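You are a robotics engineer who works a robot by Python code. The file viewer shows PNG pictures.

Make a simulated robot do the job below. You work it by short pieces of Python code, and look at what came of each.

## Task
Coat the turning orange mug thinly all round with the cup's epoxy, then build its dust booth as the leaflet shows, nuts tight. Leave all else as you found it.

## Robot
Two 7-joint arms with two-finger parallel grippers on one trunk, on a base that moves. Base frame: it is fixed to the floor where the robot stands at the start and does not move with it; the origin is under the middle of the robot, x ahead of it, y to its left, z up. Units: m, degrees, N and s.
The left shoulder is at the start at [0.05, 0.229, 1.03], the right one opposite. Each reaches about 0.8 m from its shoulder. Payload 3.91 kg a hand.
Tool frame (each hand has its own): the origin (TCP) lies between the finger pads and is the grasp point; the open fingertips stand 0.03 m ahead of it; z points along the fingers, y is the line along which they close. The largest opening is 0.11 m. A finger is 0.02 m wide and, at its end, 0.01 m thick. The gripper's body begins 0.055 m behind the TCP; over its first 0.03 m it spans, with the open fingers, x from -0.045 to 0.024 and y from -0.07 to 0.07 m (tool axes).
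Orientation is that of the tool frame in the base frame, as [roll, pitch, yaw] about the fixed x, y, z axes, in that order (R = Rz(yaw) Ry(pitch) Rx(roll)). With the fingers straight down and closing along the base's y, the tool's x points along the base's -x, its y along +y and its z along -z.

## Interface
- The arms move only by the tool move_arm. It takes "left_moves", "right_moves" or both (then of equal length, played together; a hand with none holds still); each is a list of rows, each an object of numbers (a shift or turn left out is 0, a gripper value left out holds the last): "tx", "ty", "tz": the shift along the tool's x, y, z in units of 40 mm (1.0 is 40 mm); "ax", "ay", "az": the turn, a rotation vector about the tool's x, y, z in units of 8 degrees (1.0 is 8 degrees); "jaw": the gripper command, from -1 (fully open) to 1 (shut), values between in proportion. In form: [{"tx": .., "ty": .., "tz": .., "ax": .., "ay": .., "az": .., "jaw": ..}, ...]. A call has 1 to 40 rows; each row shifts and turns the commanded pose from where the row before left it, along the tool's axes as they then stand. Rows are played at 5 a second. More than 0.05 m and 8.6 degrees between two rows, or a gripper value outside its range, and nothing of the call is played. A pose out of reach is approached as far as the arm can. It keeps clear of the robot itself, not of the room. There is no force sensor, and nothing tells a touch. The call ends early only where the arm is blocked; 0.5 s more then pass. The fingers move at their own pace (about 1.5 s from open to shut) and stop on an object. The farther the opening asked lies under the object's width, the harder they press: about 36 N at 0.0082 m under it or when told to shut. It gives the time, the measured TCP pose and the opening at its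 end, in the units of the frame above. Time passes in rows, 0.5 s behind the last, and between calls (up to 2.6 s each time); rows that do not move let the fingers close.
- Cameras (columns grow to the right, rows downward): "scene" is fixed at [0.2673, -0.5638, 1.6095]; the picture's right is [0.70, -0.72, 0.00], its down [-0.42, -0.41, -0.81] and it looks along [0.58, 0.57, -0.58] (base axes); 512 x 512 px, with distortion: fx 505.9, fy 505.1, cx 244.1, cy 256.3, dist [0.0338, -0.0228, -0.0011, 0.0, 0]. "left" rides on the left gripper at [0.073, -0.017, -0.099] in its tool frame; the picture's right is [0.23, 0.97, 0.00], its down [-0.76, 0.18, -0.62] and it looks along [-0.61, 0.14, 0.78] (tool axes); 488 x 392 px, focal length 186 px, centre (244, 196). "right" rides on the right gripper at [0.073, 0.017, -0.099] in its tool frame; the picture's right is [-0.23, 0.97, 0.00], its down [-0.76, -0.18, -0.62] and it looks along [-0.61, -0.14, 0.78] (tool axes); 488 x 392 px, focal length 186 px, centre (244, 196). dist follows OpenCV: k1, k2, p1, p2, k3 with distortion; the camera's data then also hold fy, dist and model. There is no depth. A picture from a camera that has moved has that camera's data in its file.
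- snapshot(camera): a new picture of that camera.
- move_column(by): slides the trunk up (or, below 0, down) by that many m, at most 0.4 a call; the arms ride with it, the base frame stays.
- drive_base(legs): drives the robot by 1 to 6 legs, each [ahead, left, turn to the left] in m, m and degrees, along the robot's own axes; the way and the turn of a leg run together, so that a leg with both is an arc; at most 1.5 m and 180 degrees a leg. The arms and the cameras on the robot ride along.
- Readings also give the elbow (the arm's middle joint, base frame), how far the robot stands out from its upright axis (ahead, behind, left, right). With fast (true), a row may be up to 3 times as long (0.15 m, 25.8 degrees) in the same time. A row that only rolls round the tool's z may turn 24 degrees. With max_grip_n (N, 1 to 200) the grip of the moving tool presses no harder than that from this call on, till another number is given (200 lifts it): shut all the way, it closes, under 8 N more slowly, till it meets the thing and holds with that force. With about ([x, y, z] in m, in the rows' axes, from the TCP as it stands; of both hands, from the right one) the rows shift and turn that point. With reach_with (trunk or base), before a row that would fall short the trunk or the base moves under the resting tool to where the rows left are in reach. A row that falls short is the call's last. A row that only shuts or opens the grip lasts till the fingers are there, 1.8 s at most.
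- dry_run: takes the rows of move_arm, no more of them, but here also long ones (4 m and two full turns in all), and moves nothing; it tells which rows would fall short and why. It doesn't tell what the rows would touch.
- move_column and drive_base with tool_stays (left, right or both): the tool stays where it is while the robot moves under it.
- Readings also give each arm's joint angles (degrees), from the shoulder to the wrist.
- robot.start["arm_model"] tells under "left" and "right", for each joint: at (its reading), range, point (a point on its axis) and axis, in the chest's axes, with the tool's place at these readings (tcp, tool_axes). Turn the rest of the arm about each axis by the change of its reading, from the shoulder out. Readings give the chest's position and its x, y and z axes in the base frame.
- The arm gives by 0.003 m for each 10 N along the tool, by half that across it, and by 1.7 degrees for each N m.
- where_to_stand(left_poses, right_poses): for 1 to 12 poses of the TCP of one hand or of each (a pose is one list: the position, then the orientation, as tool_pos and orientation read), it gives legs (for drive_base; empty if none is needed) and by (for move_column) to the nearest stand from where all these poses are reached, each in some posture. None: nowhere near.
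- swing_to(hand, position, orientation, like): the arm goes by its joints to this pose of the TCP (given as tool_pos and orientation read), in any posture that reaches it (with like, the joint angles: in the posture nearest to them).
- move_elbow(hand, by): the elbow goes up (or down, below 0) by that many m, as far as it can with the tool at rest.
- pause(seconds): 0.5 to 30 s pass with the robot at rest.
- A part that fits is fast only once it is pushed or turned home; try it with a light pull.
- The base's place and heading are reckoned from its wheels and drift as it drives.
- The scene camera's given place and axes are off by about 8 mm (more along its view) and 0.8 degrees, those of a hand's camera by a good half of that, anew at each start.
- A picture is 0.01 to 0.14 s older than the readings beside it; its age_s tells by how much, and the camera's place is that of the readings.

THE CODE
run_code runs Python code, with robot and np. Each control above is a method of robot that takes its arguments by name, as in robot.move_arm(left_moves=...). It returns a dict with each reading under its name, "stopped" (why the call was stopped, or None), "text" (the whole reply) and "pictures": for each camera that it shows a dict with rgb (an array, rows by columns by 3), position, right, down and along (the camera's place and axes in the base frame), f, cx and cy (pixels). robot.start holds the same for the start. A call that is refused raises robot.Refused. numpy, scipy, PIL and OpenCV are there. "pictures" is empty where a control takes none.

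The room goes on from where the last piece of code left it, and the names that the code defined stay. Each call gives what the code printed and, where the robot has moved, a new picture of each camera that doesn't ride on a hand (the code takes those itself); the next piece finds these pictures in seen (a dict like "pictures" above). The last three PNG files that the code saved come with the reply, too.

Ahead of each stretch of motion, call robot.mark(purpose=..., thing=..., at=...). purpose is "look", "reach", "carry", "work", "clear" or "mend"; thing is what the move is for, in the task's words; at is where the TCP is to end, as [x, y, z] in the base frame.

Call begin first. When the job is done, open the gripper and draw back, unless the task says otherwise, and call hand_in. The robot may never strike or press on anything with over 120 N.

Request:
begin()

```text
The code runs in /workdir/runs/start0.
t: 0.0
left_tool_pos: [0.5221, 0.1745, 1.1082]
left_orientation: [179.9, 0.0, -180.0]
left_opening: 0.11
left_joint angles: [117.7, 24.4, -86.1, 61.1, -74.0, 115.2, -138.7]
left_elbow: [0.3038, 0.3393, 1.1645]
right_tool_pos: [0.381, -0.2524, 1.1654]
right_orientation: [-180.0, 0.0, 179.9]
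right_opening: 0.1099
right_joint angles: [144.9, 45.5, -105.2, 88.7, -51.4, 115.2, -133.0]
right_elbow: [0.1881, -0.4366, 1.2154]
trunk travel left (down, up): [-0.25, 0.253]
robot x, y, heading: [0.0001, -0.0044, -0.1]
stands out: [0.57, 0.295, 0.403, 0.506]
chest position: [-0.0005, -0.0006, 1.0307]
chest axes: [[1.0, 0.0, 0.0], [0.0, 1.0, 0.0], [0.0, 0.0, 1.0]]
at 0 s; pictures: scene
```

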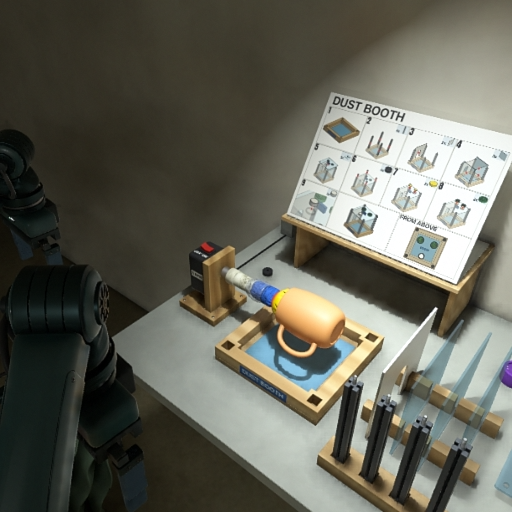

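```python
from PIL import Image
import cv2, json
print({k:v for k,v in robot.start.items() if k not in('pictures','text')})
P={}
for c in ['scene','left','right']:
    r=robot.snapshot(camera=c)
    p=r['pictures'][c]; P[c]=p
    print(c,{k:v for k,v in p.items() if k!='rgb'})
    im=Image.fromarray(p['rgb']); im=im.resize((im.width*2,im.height*2),Image.LANCZOS); im.save(c+'.png')
```

```text
{'stopped': None, 't': 0.0, 'left_tool_pos': [0.5221, 0.1745, 1.1082], 'left_orientation': [179.9, 0.0, -180.0], 'left_opening': 0.11, 'left_joint angles': [117.7, 24.4, -86.1, 61.1, -74.0, 115.2, -138.7], 'left_elbow': [0.3038, 0.3393, 1.1645], 'right_tool_pos': [0.381, -0.2524, 1.1654], 'right_orientation': [-180.0, 0.0, 179.9], 'right_opening': 0.1099, 'right_joint angles': [144.9, 45.5, -105.2, 88.7, -51.4, 115.2, -133.0], 'right_elbow': [0.1881, -0.4366, 1.2154], 'trunk travel left (down, up)': [-0.25, 0.253], 'robot x, y, heading': [0.0001, -0.0044, -0.1], 'stands out': [0.57, 0.295, 0.403, 0.506], 'chest position': [-0.0005, -0.0006, 1.0307], 'chest axes': [[1.0, 0.0, 0.0], [0.0, 1.0, 0.0], [0.0, 0.0, 1.0]], 'arm_model': {'left': {'at': [117.73, 24.37, -86.08, 61.14, -74.05, 115.16, -138.74], 'range': [[-66.0, 170.0], [-23.0, 147.0], [-147.0, 147.0], [2.0, 144.0], [-164.0, 164.0], [-115.0, 115.0], [-172.0, 172.0]], 'point': [[0.05, 0.1646, 0.0], [0.05, 0.229, 0.0], [0.125, 0.2674, 0.0394], [0.3066, 0.3387, 0.1364], [0.3828, 0.2975, 0.1822], [0.5217, 0.1757, 0.269], [0.5217, 0.1758, 0.214]], 'axis': [[0.0, -1.0, 0.0], [-0.4653, 0.0, 0.8852], [-0.8063, -0.4126, -0.4238], [0.4892, -0.0623, -0.87], [-0.6805, 0.5967, -0.4254], [0.6591, 0.7521, 0.0007], [-0.0006, -0.0004, 1.0]], 'slides': [False, False, False, False, False, False, False], 'tcp': [0.5218, 0.1758, 0.079], 'tool_axes':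 [[-1.0, -0.0005, -0.0006], [-0.0005, 1.0, 0.0004], [0.0006, 0.0004, -1.0]]}, 'right': {'at': [144.91, 45.51, -105.15, 88.74, -51.39, 115.16, -133.0], 'range': [[-66.0, 170.0], [-23.0, 147.0], [-147.0, 147.0], [2.0, 144.0], [-164.0, 164.0], [-115.0, 115.0], [-172.0, 172.0]], 'point': [[0.05, -0.1646, 0.0], [0.05, -0.229, 0.0], [0.0875, -0.2953, 0.0533], [0.1871, -0.4366, 0.186], [0.2542, -0.3877, 0.2382], [0.3804, -0.253, 0.325], [0.3804, -0.2529, 0.27]], 'axis': [[0.0, -1.0, 0.0], [0.8182, 0.0, -0.5749], [0.4029, -0.7133, 0.5734], [-0.6826, 0.1832, 0.7074], [0.6184, 0.6606, 0.4256], [-0.7302, 0.6832, 0.0005], [0.0, 0.0007, -1.0]], 'slides': [False, False, False, False, False, False, False], 'tcp': [0.3804, -0.2528, 0.135], 'tool_axes': [[-1.0, 0.0016, 0.0], [0.0016, 1.0, 0.0007], [0.0, 0.0007, -1.0]]}}}
scene {'position': array([ 0.2673, -0.5638,  1.6095]), 'right': array([ 0.6973, -0.7168,  0.    ]), 'down': array([-0.4187, -0.4073, -0.8117]), 'along': array([ 0.5818,  0.566 , -0.5841]), 'f': 505.9, 'cx': 244.1, 'cy': 256.3, 'fy': 505.1, 'dist': array([ 0.0338, -0.0228, -0.0011,  0.    ,  0.    ]), 'model': 'radial', 'age_s': 0.025}
left {'position': array([0.4496, 0.16  , 1.2087]), 'right': array([-2.264e-01,  9.741e-01, -3.000e-04]), 'down': array([0.7613, 0.1772, 0.6236]), 'along': array([ 0.6075,  0.141 , -0.7817]), 'f': 186.2, 'cx': 244.0, 'cy': 196.0, 'age_s': 0.053}
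right {'position': array([ 0.3076, -0.2365,  1.2637]), 'right': array([ 2.289e-01,  9.735e-01, -6.000e-04]), 'down': array([ 0.7618, -0.1787,  0.6226]), 'along': array([ 0.6059, -0.143 , -0.7825]), 'f': 186.2, 'cx': 244.0, 'cy': 196.0, 'age_s': 0.054}
at 5 s; pictures: scene.png, left.png, right.png
```

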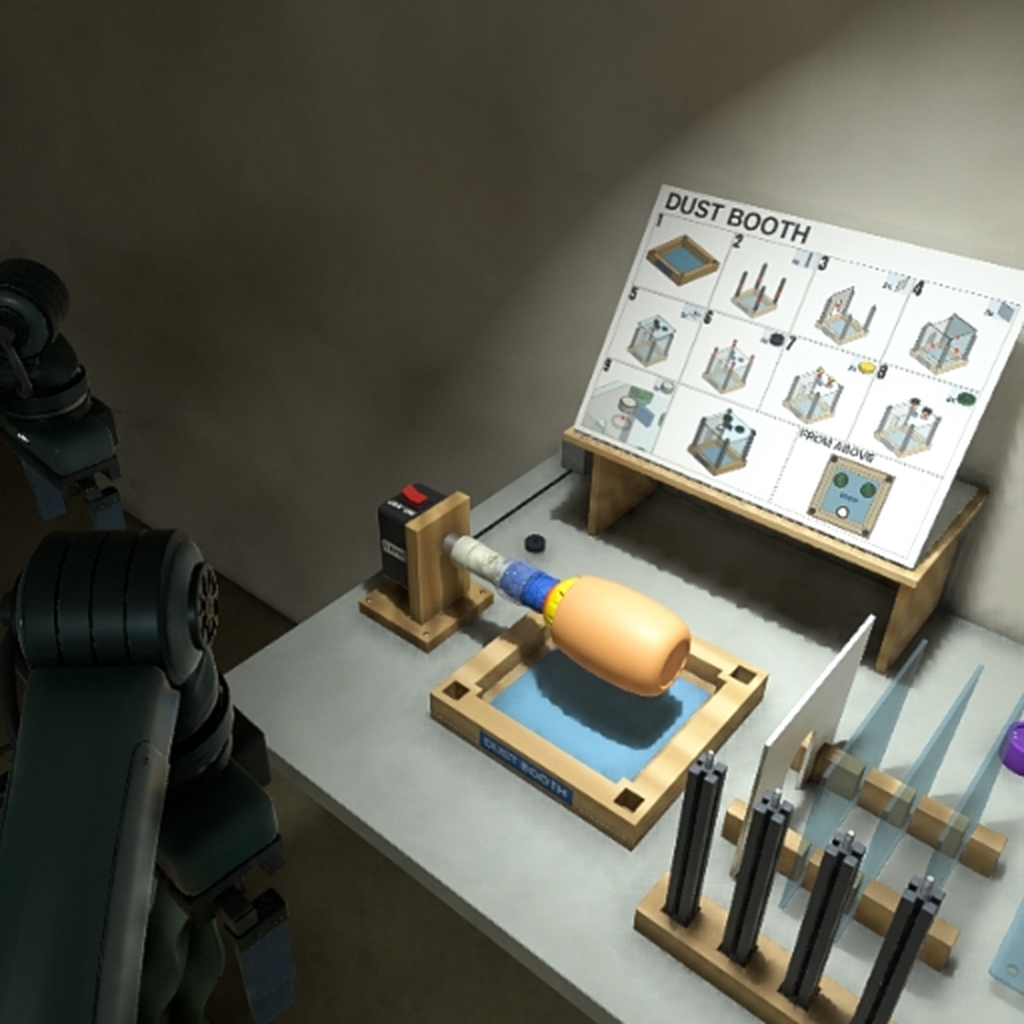

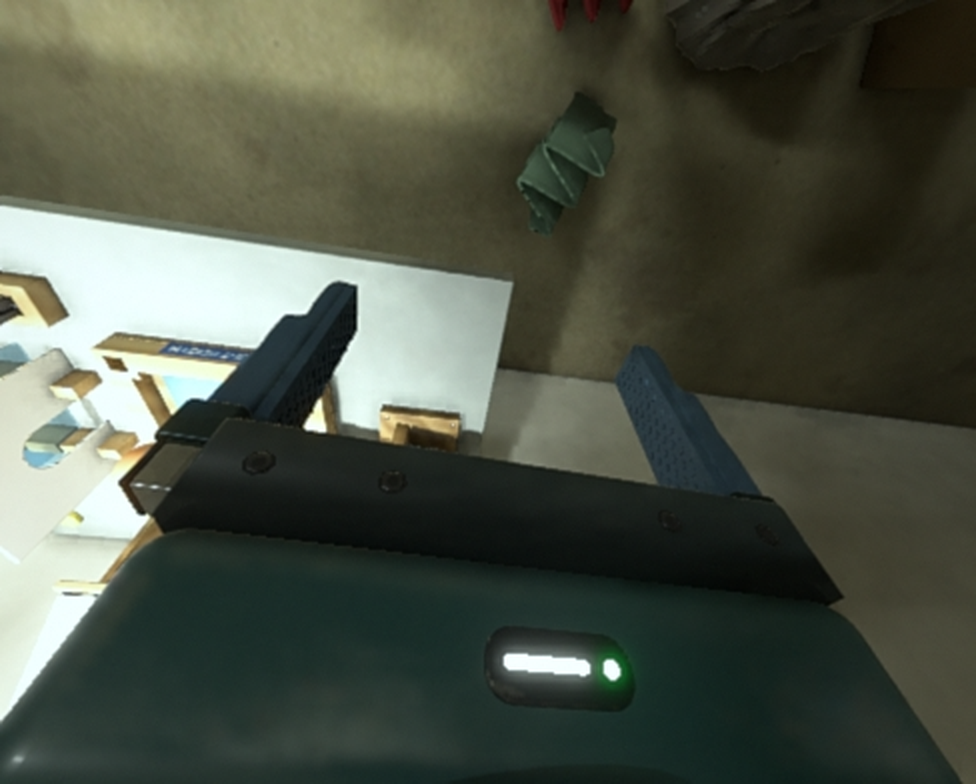

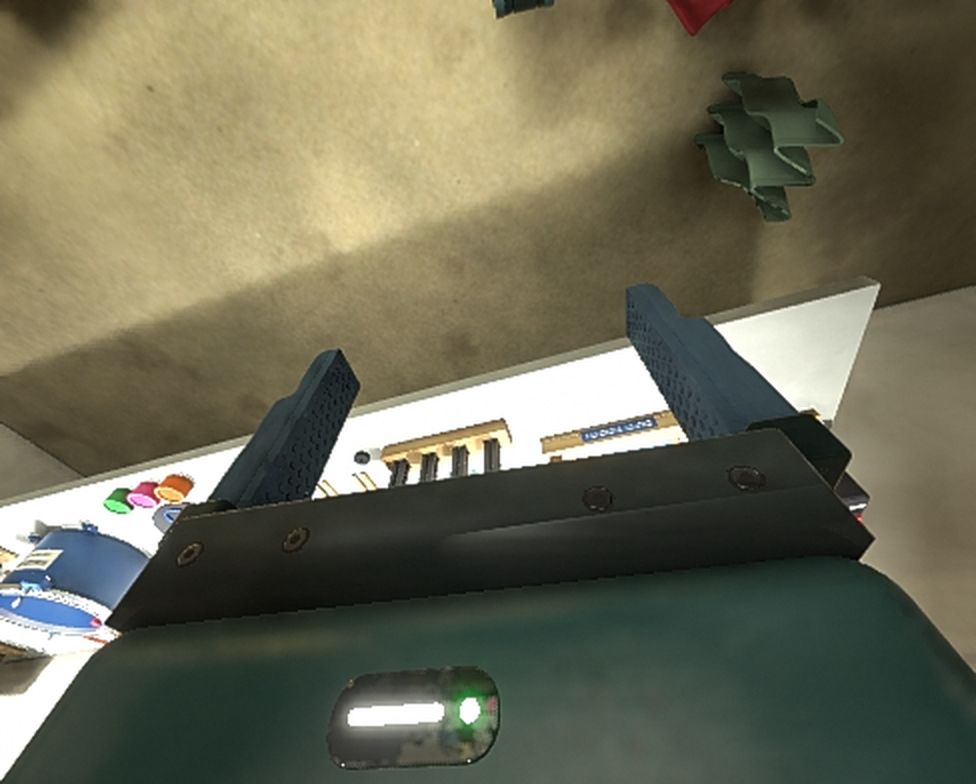

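```python
def snap(c,n=1):
    ps=[robot.snapshot(camera=c)['pictures'][c] for i in range(n)]
    p=dict(ps[-1]); p['rgb']=np.mean([q['rgb'].astype(float) for q in ps],0).round().astype(np.uint8); return p
def crop(p,box,s,name,grid=0,gamma=1.0):
    a=p['rgb'] if isinstance(p,dict) else p
    if gamma!=1: a=(255*(a/255.)**gamma).astype(np.uint8)
    im=Image.fromarray(a).crop(box); im=im.resize((int(im.width*s),int(im.height*s)),Image.BICUBIC)
    if grid:
        from PIL import ImageDraw
        d=ImageDraw.Draw(im)
        for x in range((box[0]//grid+1)*grid,box[2],grid):
            X=(x+.5-box[0])*s; d.line([(X,0),(X,8)],fill=(255,0,0)); d.text((X+2,8),str(x),fill=(255,0,0))
        for y in range((box[1]//grid+1)*grid,box[3],grid):
            Y=(y+.5-box[1])*s; d.line([(0,Y),(8,Y)],fill=(255,0,0)); d.text((10,Y-5),str(y),fill=(255,0,0))
    im.save(name)
S0=snap('scene',6)
crop(S0,(280,85,512,295),5,'a.png')
crop(S0,(170,230,400,430),5,'b.png',20)
crop(S0,(300,290,512,512),5,'c.png',20)
```

```text
at 8 s; pictures: a.png, b.png, c.png
```

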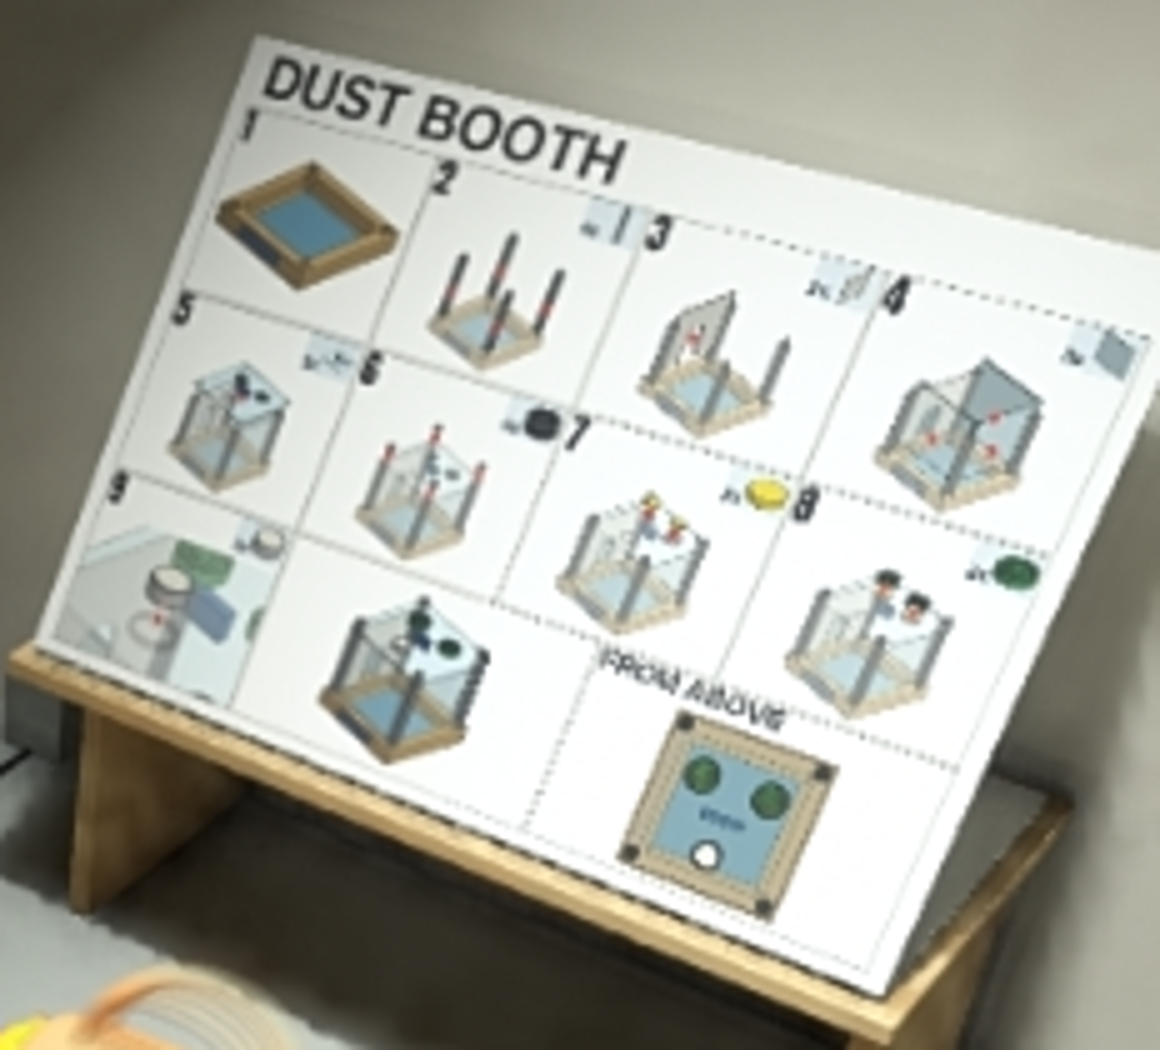

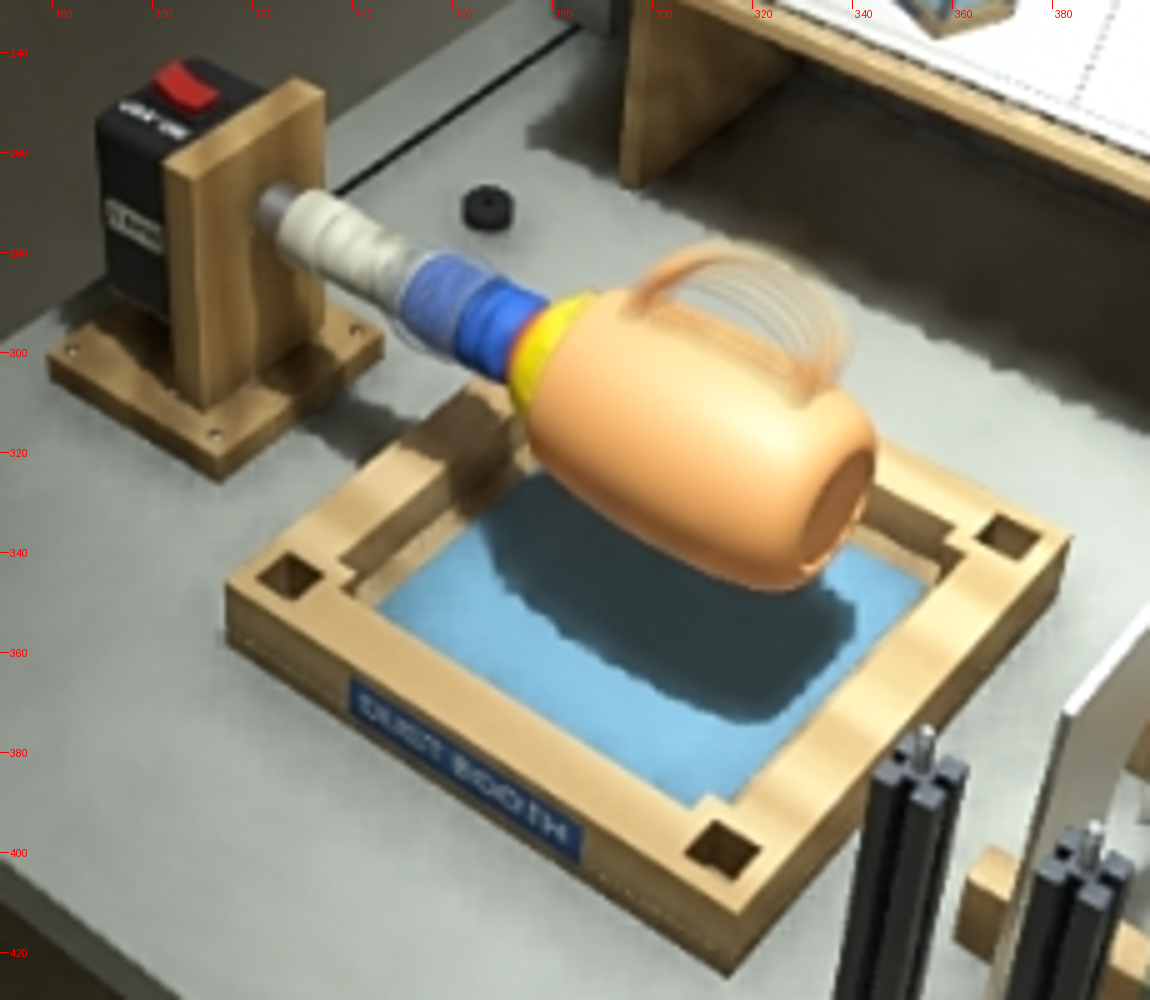

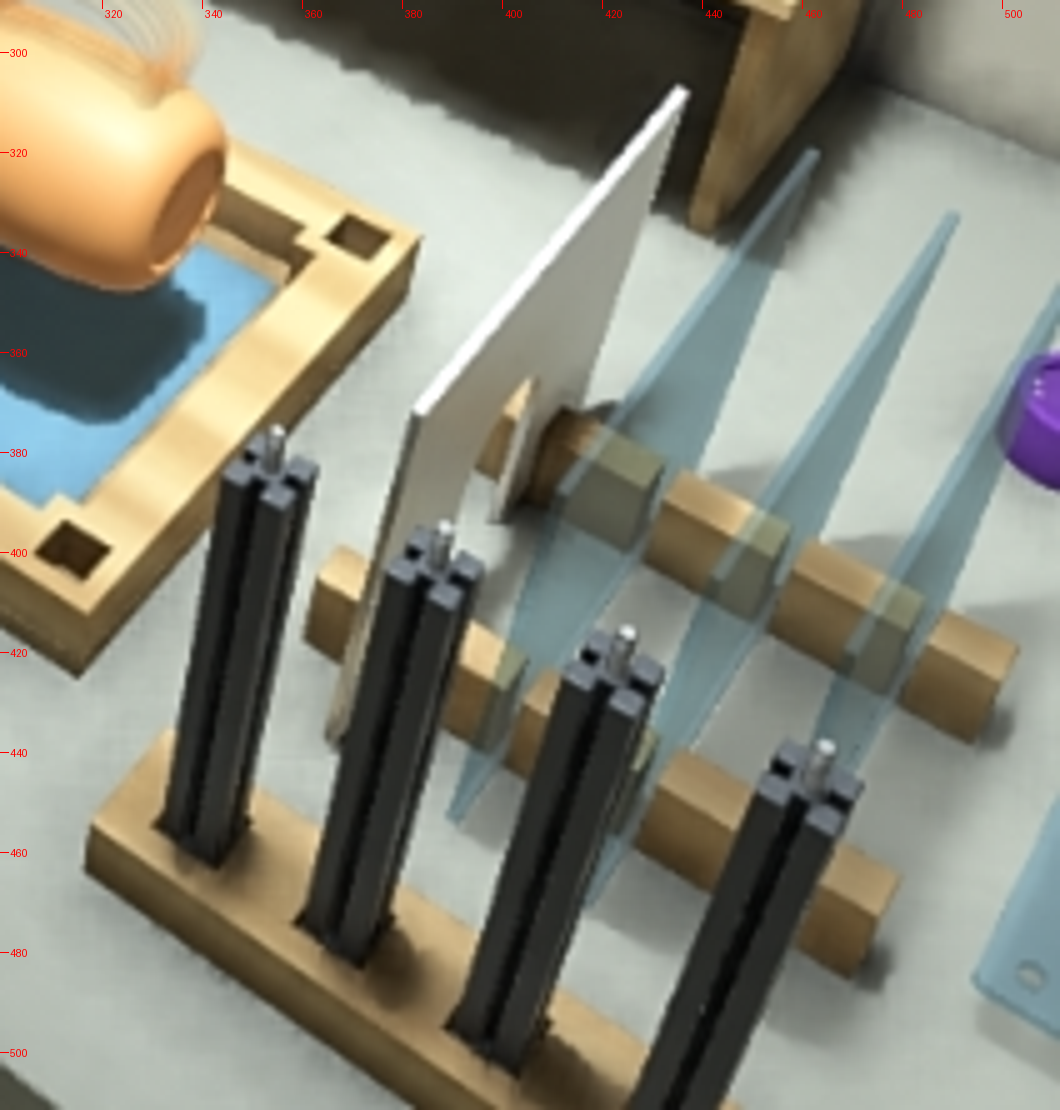

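```python
from scipy.spatial.transform import Rotation as Rot
np.set_printoptions(precision=4,suppress=True)
def camR(p): return np.array([p['right'],p['down'],p['along']]).T
def Kof(p): return np.array([[p['f'],0,p['cx']],[0,p.get('fy',p['f']),p['cy']],[0,0,1.]])
def ray(p,uv):
    d=np.array(p.get('dist',np.zeros(5)),float)
    x=cv2.undistortPoints(np.array([[uv]],float),Kof(p),d)[0,0]
    v=camR(p)@np.array([x[0],x[1],1]); return np.array(p['position']),v/np.linalg.norm(v)
def proj(p,X):
    X=np.atleast_2d(np.array(X,float)); Xc=(X-p['position'])@camR(p)
    uv,_=cv2.projectPoints(Xc,np.zeros(3),np.zeros(3),Kof(p),np.array(p.get('dist',np.zeros(5)),float)); return uv[:,0]
def onz(p,uv,z):
    o,v=ray(p,uv); return o+v*(z-o[2])/v[2]
def tri(*obs):
    A=np.zeros((3,3));b=np.zeros(3)
    for p,uv in obs:
        o,v=ray(p,uv); M=np.eye(3)-np.outer(v,v); A+=M;b+=M@o
    X=np.linalg.solve(A,b)
    return X,[np.round(proj(p,X)[0]-uv,1) for p,uv in obs]
print(tri((P['scene'],(113,337)),(P['left'],(256,141)),(P['right'],(439,141.5))))
print(tri((P['scene'],(316.5,411.5)),(P['left'],(47,174)),(P['right'],(271,225))))
print(tri((P['scene'],(179.5,300.5)),(P['left'],(230,206))))
for nm,uv,z in [('holeFL',(227,344),0),('holeFR',(314,399),0),('holeBR',(370.5,336.5),0),('nut',(267,270),0),('post1',(340,458),0),('purple',(510,375),0)]:
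    print(nm,[onz(S0,uv,z) for z in (.74,.77,.80)])
crop(P['right'],(0,190,300,340),4,'a.png',20)
crop(P['left'],(0,90,260,330),4,'b.png',20)
```

```text
(array([0.6295, 0.2283, 0.7804]), [array([-8.8,  7.3]), array([-1.4,  6.5]), array([-1.6,  3.5])])
(array([ 0.7876, -0.2495,  0.8276]), [array([2.1, 0.8]), array([-1.7, -0.1]), array([ 1.6, -0.7])])
(array([0.8267, 0.2043, 0.7946]), [array([-1.1,  2.5]), array([-0. ,  2.2])])
holeFL [array([0.8497, 0.0593, 0.74  ]), array([0.8296, 0.0378, 0.77  ]), array([0.8095, 0.0163, 0.8   ])]
holeFR [array([ 0.8661, -0.1869,  0.74  ]), array([ 0.8455, -0.1999,  0.77  ]), array([ 0.8248, -0.2129,  0.8   ])]
holeBR [array([ 1.1081, -0.17  ,  0.74  ]), array([ 1.0791, -0.1836,  0.77  ]), array([ 1.0501, -0.1972,  0.8   ])]
nut [array([1.1309, 0.1858, 0.74  ]), array([1.1011, 0.1599, 0.77  ]), array([1.0713, 0.134 , 0.8   ])]
post1 [array([ 0.7916, -0.3061,  0.74  ]), array([ 0.7735, -0.3149,  0.77  ]), array([ 0.7555, -0.3238,  0.8   ])]
purple [array([ 1.22  , -0.4546,  0.74  ]), array([ 1.1871, -0.4583,  0.77  ]), array([ 1.1542, -0.4621,  0.8   ])]
at 8 s; pictures: a.png, b.png
```

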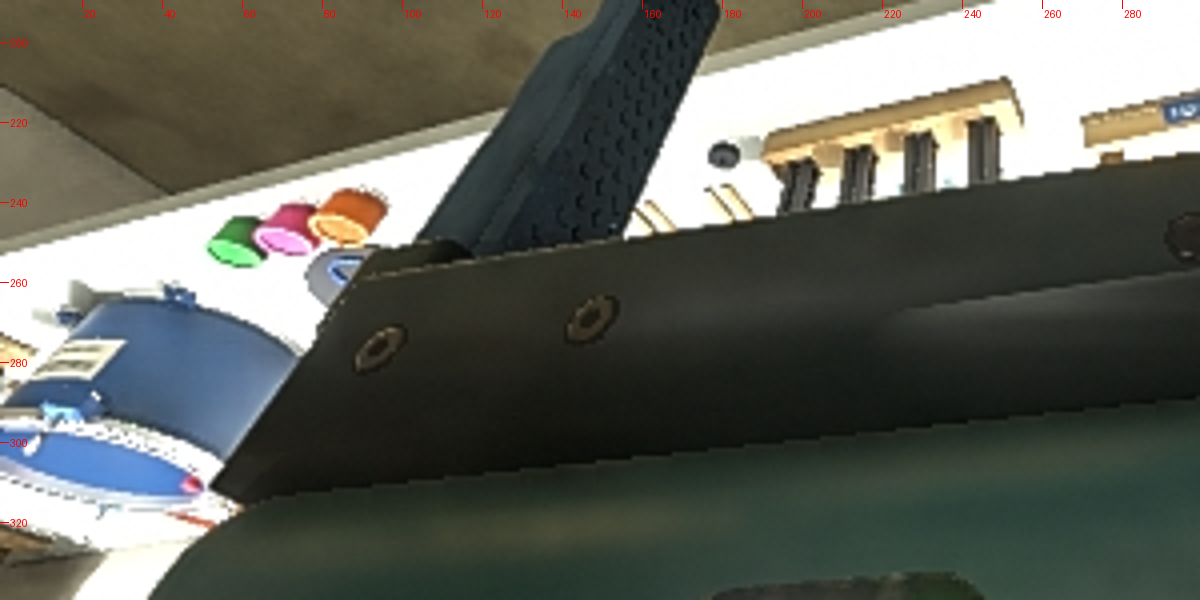

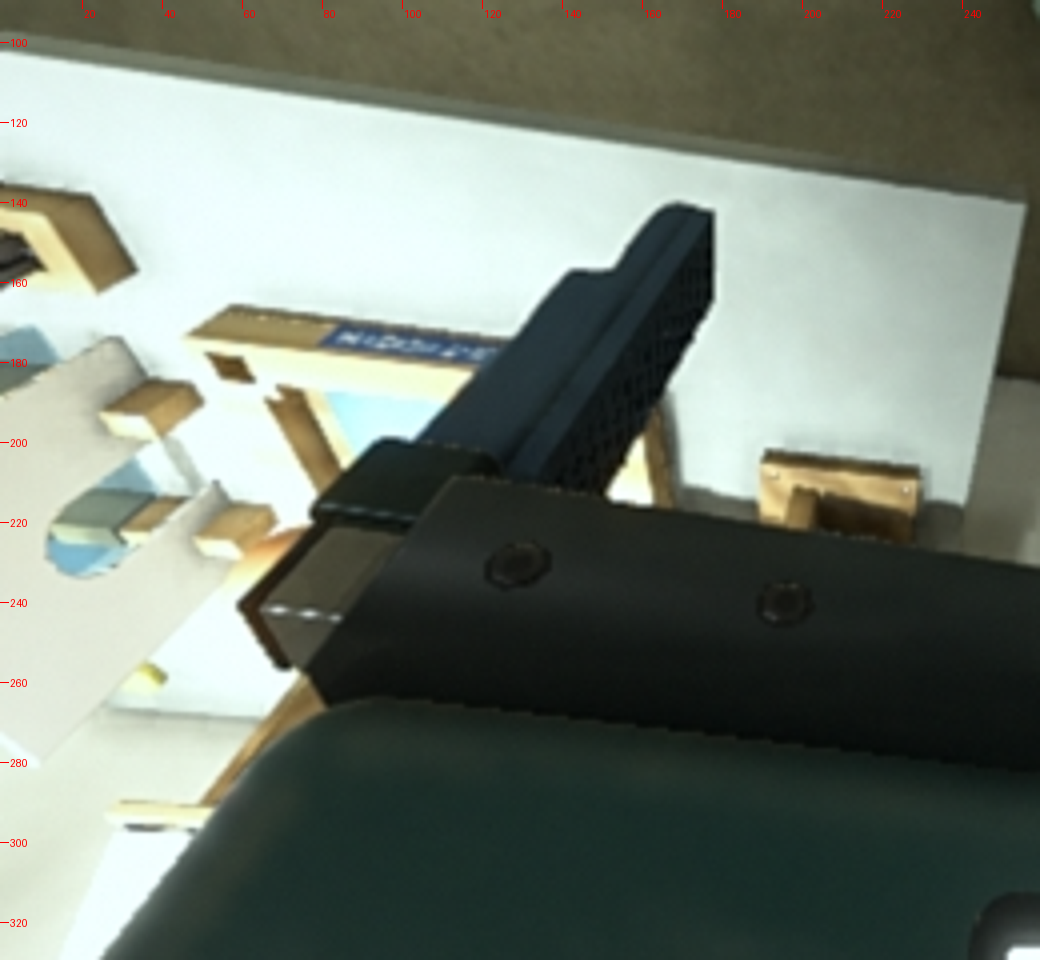

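```python
for uv in [(283,80),(260,92),(306,62),(270,115),(295,8),(370,30),(440,42),(248,184),(480,211)]: print('L',uv,onz(P['left'],uv,0.0))
for uv in [(385,70),(350,72),(420,68),(385,108),(346,15),(260,6),(15,10),(0,212),(42,237),(440,150)]: print('R',uv,onz(P['right'],uv,0.0))
print(tri((P['left'],(270,115)),(P['right'],(388,108))))
for uv in [(0,251),(60,248),(72,243),(87,240),(88,258),(45,265),(180,227),(160,243),(182,240),(190,225),(250,209)]: print('R',uv,onz(P['right'],uv,0.80))
crop(P['right'],(0,0,488,392),2,'a.png',20,0.6)
crop(P['left'],(0,0,488,392),2,'b.png',20,0.6)
crop(S0,(0,0,512,512),2,'c.png',20,0.5)
```

```text
L (283, 80) [0.5382 0.4023 0.    ]
L (260, 92) [0.6238 0.2945 0.    ]
L (306, 62) [0.4341 0.4918 0.    ]
L (270, 115) [0.7305 0.3895 0.    ]
L (295, 8) [0.2585 0.356  0.    ]
L (370, 30) [0.2469 0.7402 0.    ]
L (440, 42) [0.207  1.1098 0.    ]
L (248, 184) [1.2637 0.3813 0.    ]
L (480, 211) [1.0803 2.4555 0.    ]
R (385, 70) [0.5843 0.5139 0.    ]
R (350, 72) [0.5491 0.323  0.    ]
R (420, 68) [0.6192 0.7026 0.    ]
R (385, 108) [ 0.7994  0.5596 -0.    ]
R (346, 15) [0.2992 0.277  0.    ]
R (260, 6) [ 0.1723 -0.1269  0.    ]
R (15, 10) [-0.0855 -1.2824  0.    ]
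R (0, 212) [ 0.9521 -2.7251  0.    ]
R (42, 237) [ 1.3372 -2.6638  0.    ]
R (440, 150) [1.196  1.0123 0.    ]
(array([0.6363, 0.3091, 0.4183]), [array([-0.5,  0.7]), array([ 0.4, -0.8])])
R (0, 251) [ 0.7195 -1.3779  0.8   ]
R (60, 248) [ 0.7594 -1.1173  0.8   ]
R (72, 243) [ 0.7431 -1.0435  0.8   ]
R (87, 240) [ 0.7407 -0.9713  0.8   ]
R (88, 258) [ 0.8464 -1.058   0.8   ]
R (45, 265) [ 0.8491 -1.2879  0.8   ]
R (180, 227) [ 0.7545 -0.5832  0.8   ]
R (160, 243) [ 0.8231 -0.7018  0.8   ]
R (182, 240) [ 0.8257 -0.6084  0.8   ]
R (190, 225) [ 0.7529 -0.5431  0.8   ]
R (250, 209) [ 0.7258 -0.3144  0.8   ]
at 8 s; pictures: a.png, b.png, c.png
```

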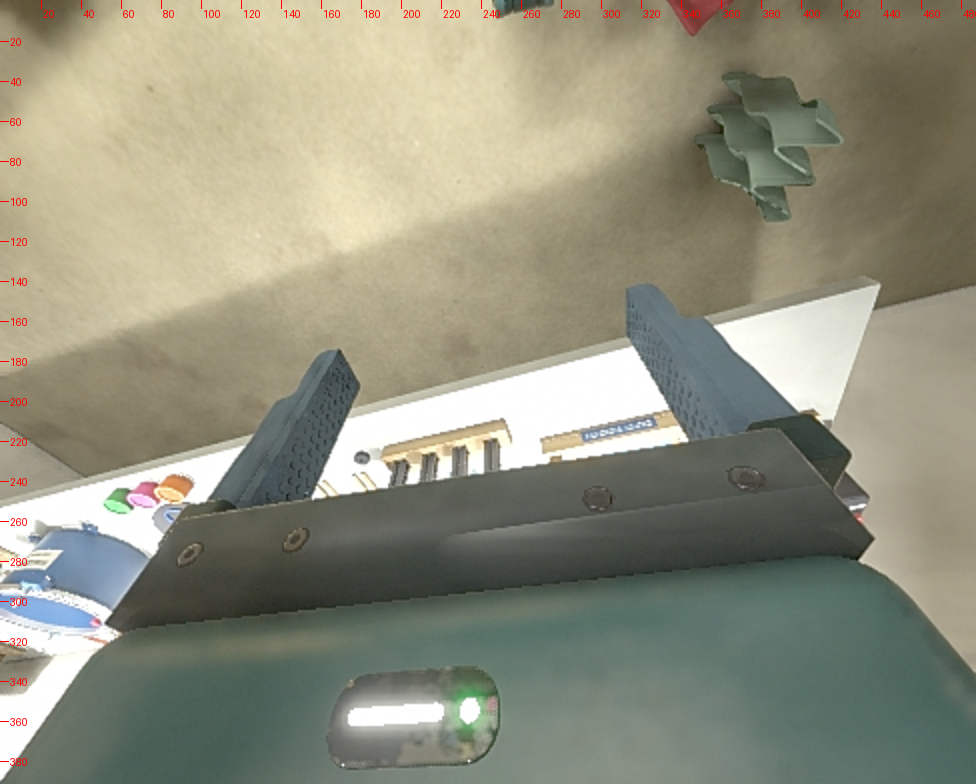

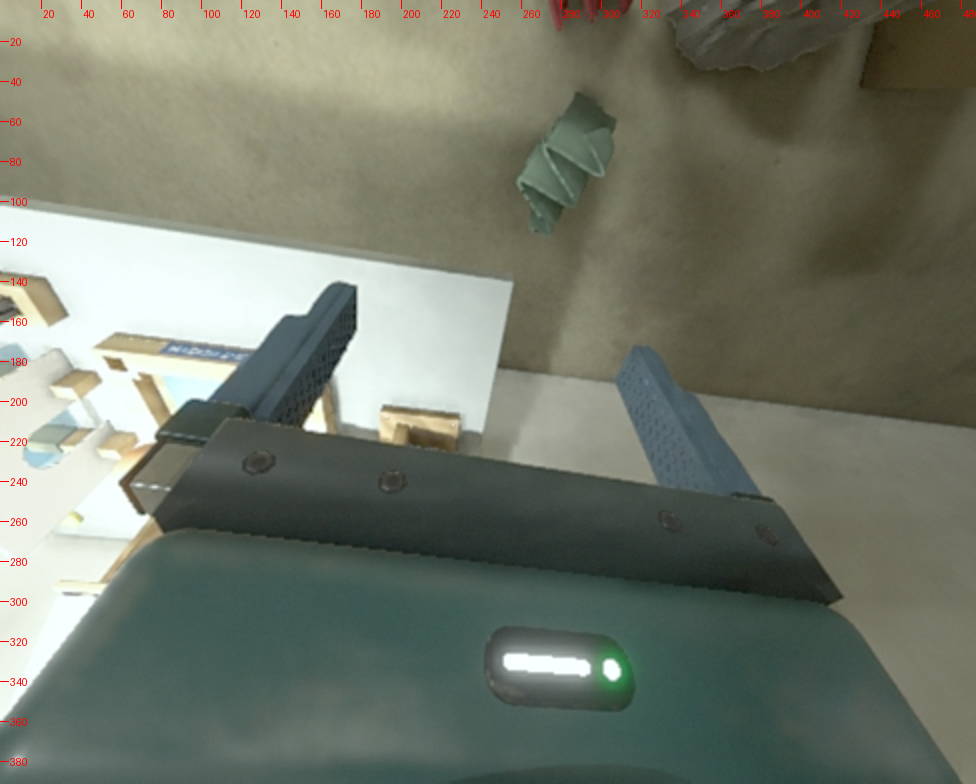

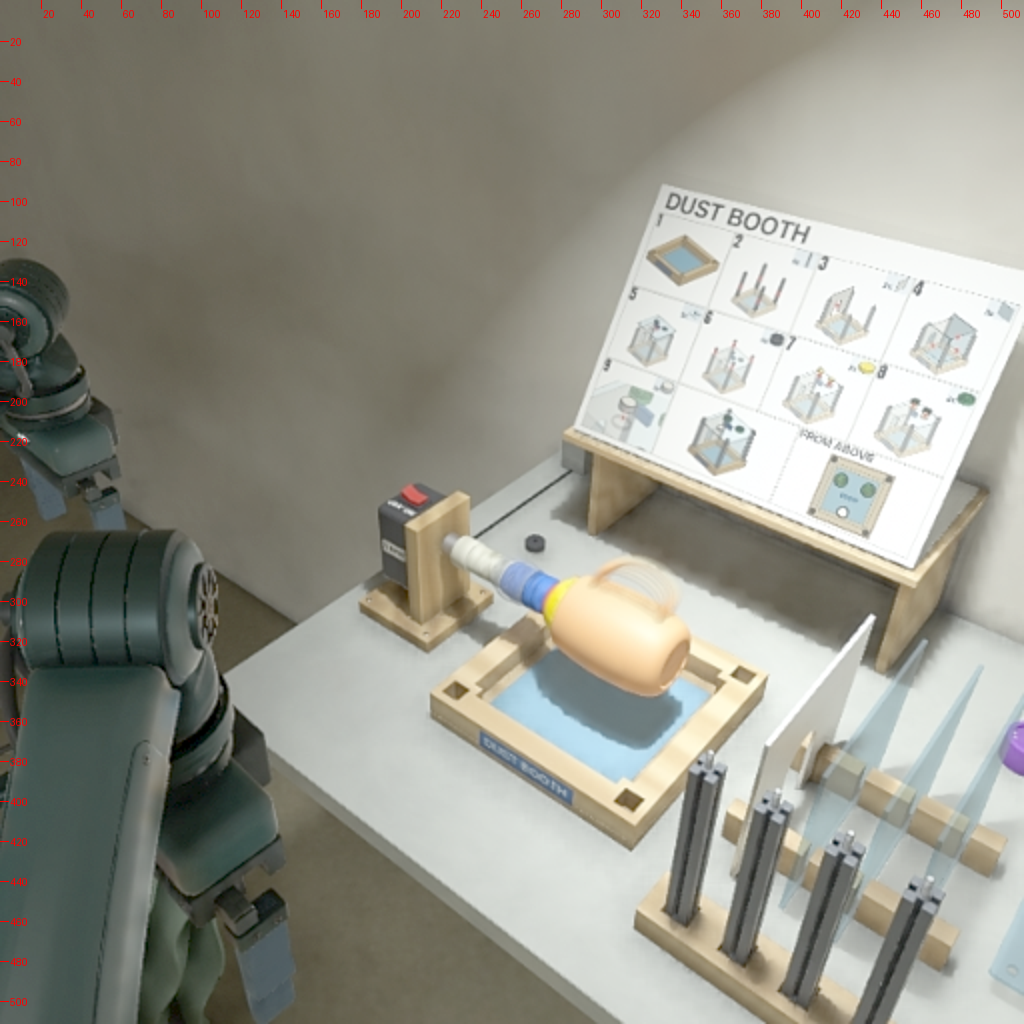

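```python
def show(r):
    print({k:r[k] for k in r if k in('stopped','t','left_tool_pos','left_orientation','left_opening','right_tool_pos','right_orientation','right_opening','robot x, y, heading','chest position','left_joint angles','right_joint angles','left_elbow','right_elbow')})
robot.mark(purpose='look',thing='epoxy cup and booth parts',at=[0.60,-0.70,1.365])
r=robot.move_column(by=0.2); show(r)
r=robot.drive_base(legs=[[0.22,-0.45,0]]); show(r); print(r['text'])
L1=snap('left',3);R1=snap('right',3)
def flip(p,name,s=2.5,gamma=1.0,box=None):
    crop(p,box or (0,0,488,392),s,name,20,gamma)
flip(L1,'a.png');flip(R1,'b.png')
```

```text
{'stopped': None, 't': 11.5, 'left_tool_pos': [0.5216, 0.1766, 1.3074], 'left_orientation': [179.9, 0.0, -180.0], 'left_opening': 0.11, 'left_joint angles': [117.8, 24.3, -86.1, 61.0, -74.0, 115.2, -138.8], 'left_elbow': [0.3083, 0.3366, 1.3652], 'right_tool_pos': [0.3799, -0.2538, 1.365], 'right_orientation': [179.9, 0.0, 179.9], 'right_opening': 0.1099, 'right_joint angles': [144.9, 45.5, -105.1, 88.6, -51.4, 115.3, -133.0], 'right_elbow': [0.1866, -0.4389, 1.4175], 'robot x, y, heading': [0.0001, -0.0044, -0.1], 'chest position': [-0.0001, -0.0002, 1.2282]}
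{'stopped': None, 't': 16.3, 'left_tool_pos': [0.7422, -0.2607, 1.309], 'left_orientation': [180.0, 0.0, -179.5], 'left_opening': 0.11, 'left_joint angles': [117.8, 24.3, -86.1, 60.9, -74.0, 115.2, -138.8], 'left_elbow': [0.5267, -0.1019, 1.3641], 'right_tool_pos': [0.6031, -0.6904, 1.3638], 'right_orientation': [-180.0, -0.1, -179.7], 'right_opening': 0.1099, 'right_joint angles': [144.9, 45.4, -105.0, 88.6, -51.4, 115.3, -133.0], 'right_elbow': [0.4131, -0.8757, 1.415], 'robot x, y, heading': [0.2237, -0.4397, 0.2], 'chest position': [0.2221, -0.4418, 1.2293]}
t: 16.3
left_tool_pos: [0.7422, -0.2607, 1.309]
left_orientation: [180.0, 0.0, -179.5]
left_opening: 0.11
left_joint angles: [117.8, 24.3, -86.1, 60.9, -74.0, 115.2, -138.8]
left_elbow: [0.5267, -0.1019, 1.3641]
right_tool_pos: [0.6031, -0.6904, 1.3638]
right_orientation: [-180.0, -0.1, -179.7]
right_opening: 0.1099
right_joint angles: [144.9, 45.4, -105.0, 88.6, -51.4, 115.3, -133.0]
right_elbow: [0.4131, -0.8757, 1.415]
trunk travel left (down, up): [-0.449, 0.054]
robot x, y, heading: [0.2237, -0.4397, 0.2]
stands out: [0.57, 0.295, 0.403, 0.505]
chest position: [0.2221, -0.4418, 1.2293]
chest axes: [[1.0, 0.0076, -0.0002], [-0.0076, 1.0, 0.0], [0.0002, 0.0, 1.0]]
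at 18 s; pictures: scene, a.png, b.png
```

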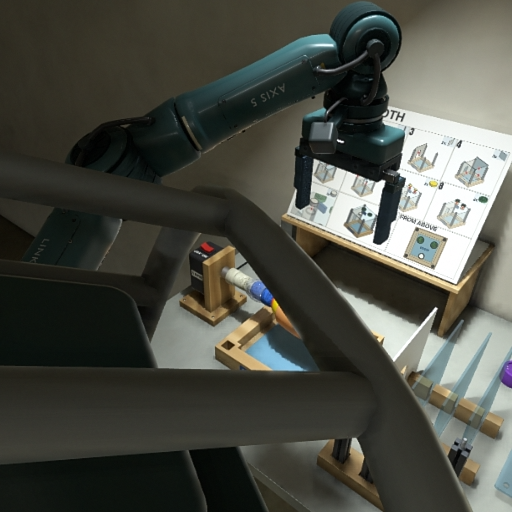

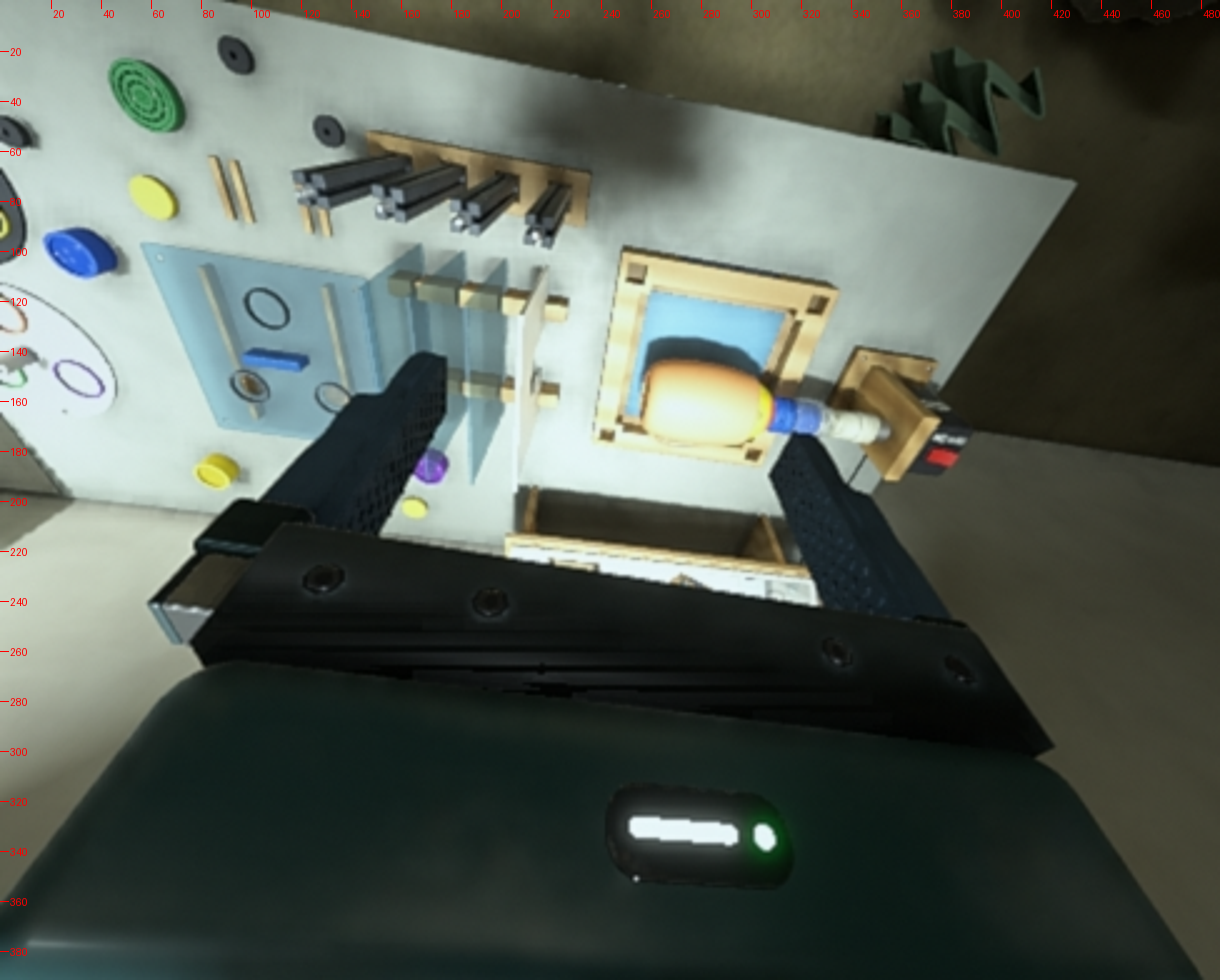

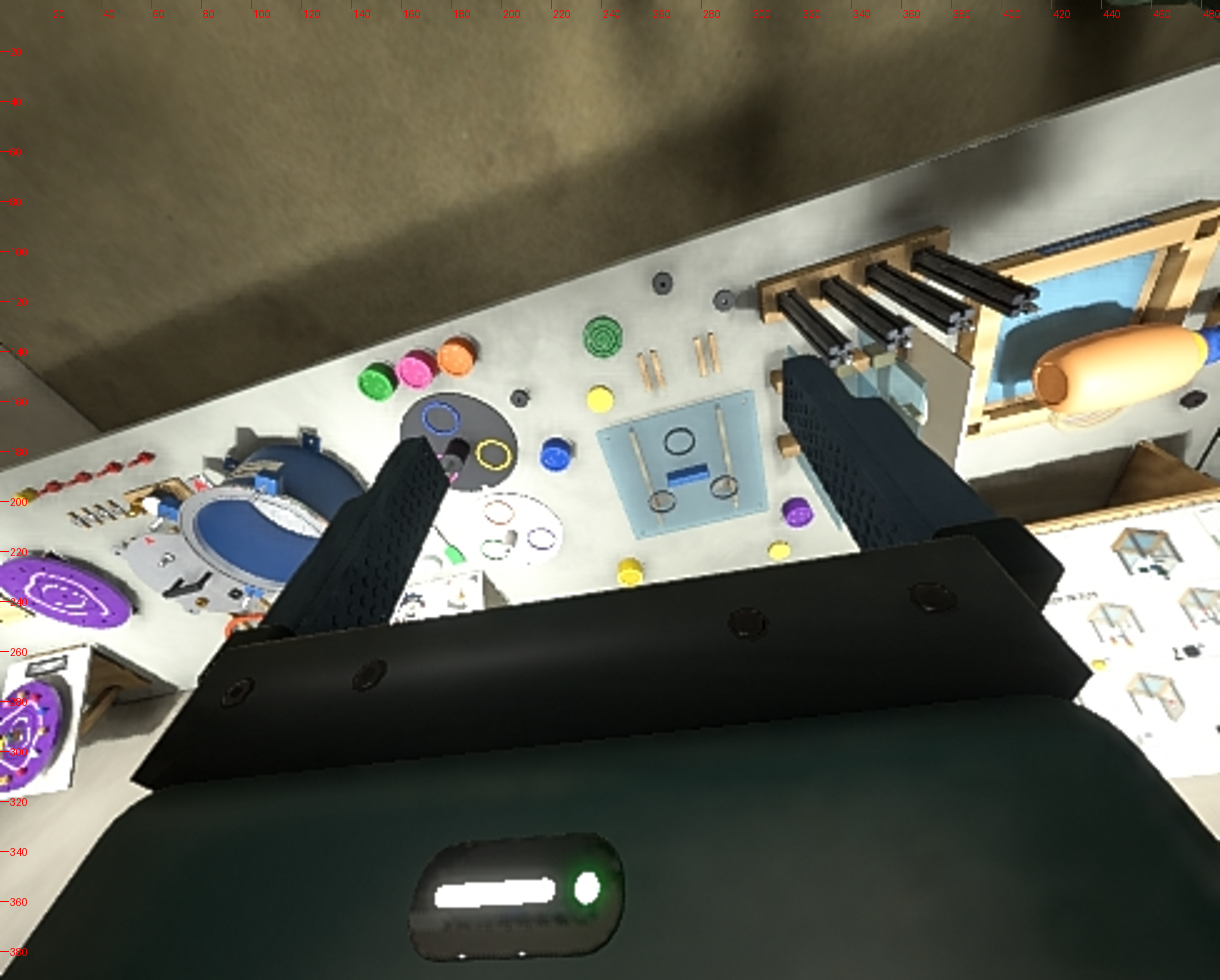

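```python
L1=snap('left',8);R1=snap('right',8)
crop(R1,(130,100,340,260),6,'a.png',20)
crop(R1,(0,150,200,330),6,'b.png',20)
crop(L1,(0,0,220,230),5,'c.png',20)
```

```text
at 23 s; pictures: a.png, b.png, c.png
```

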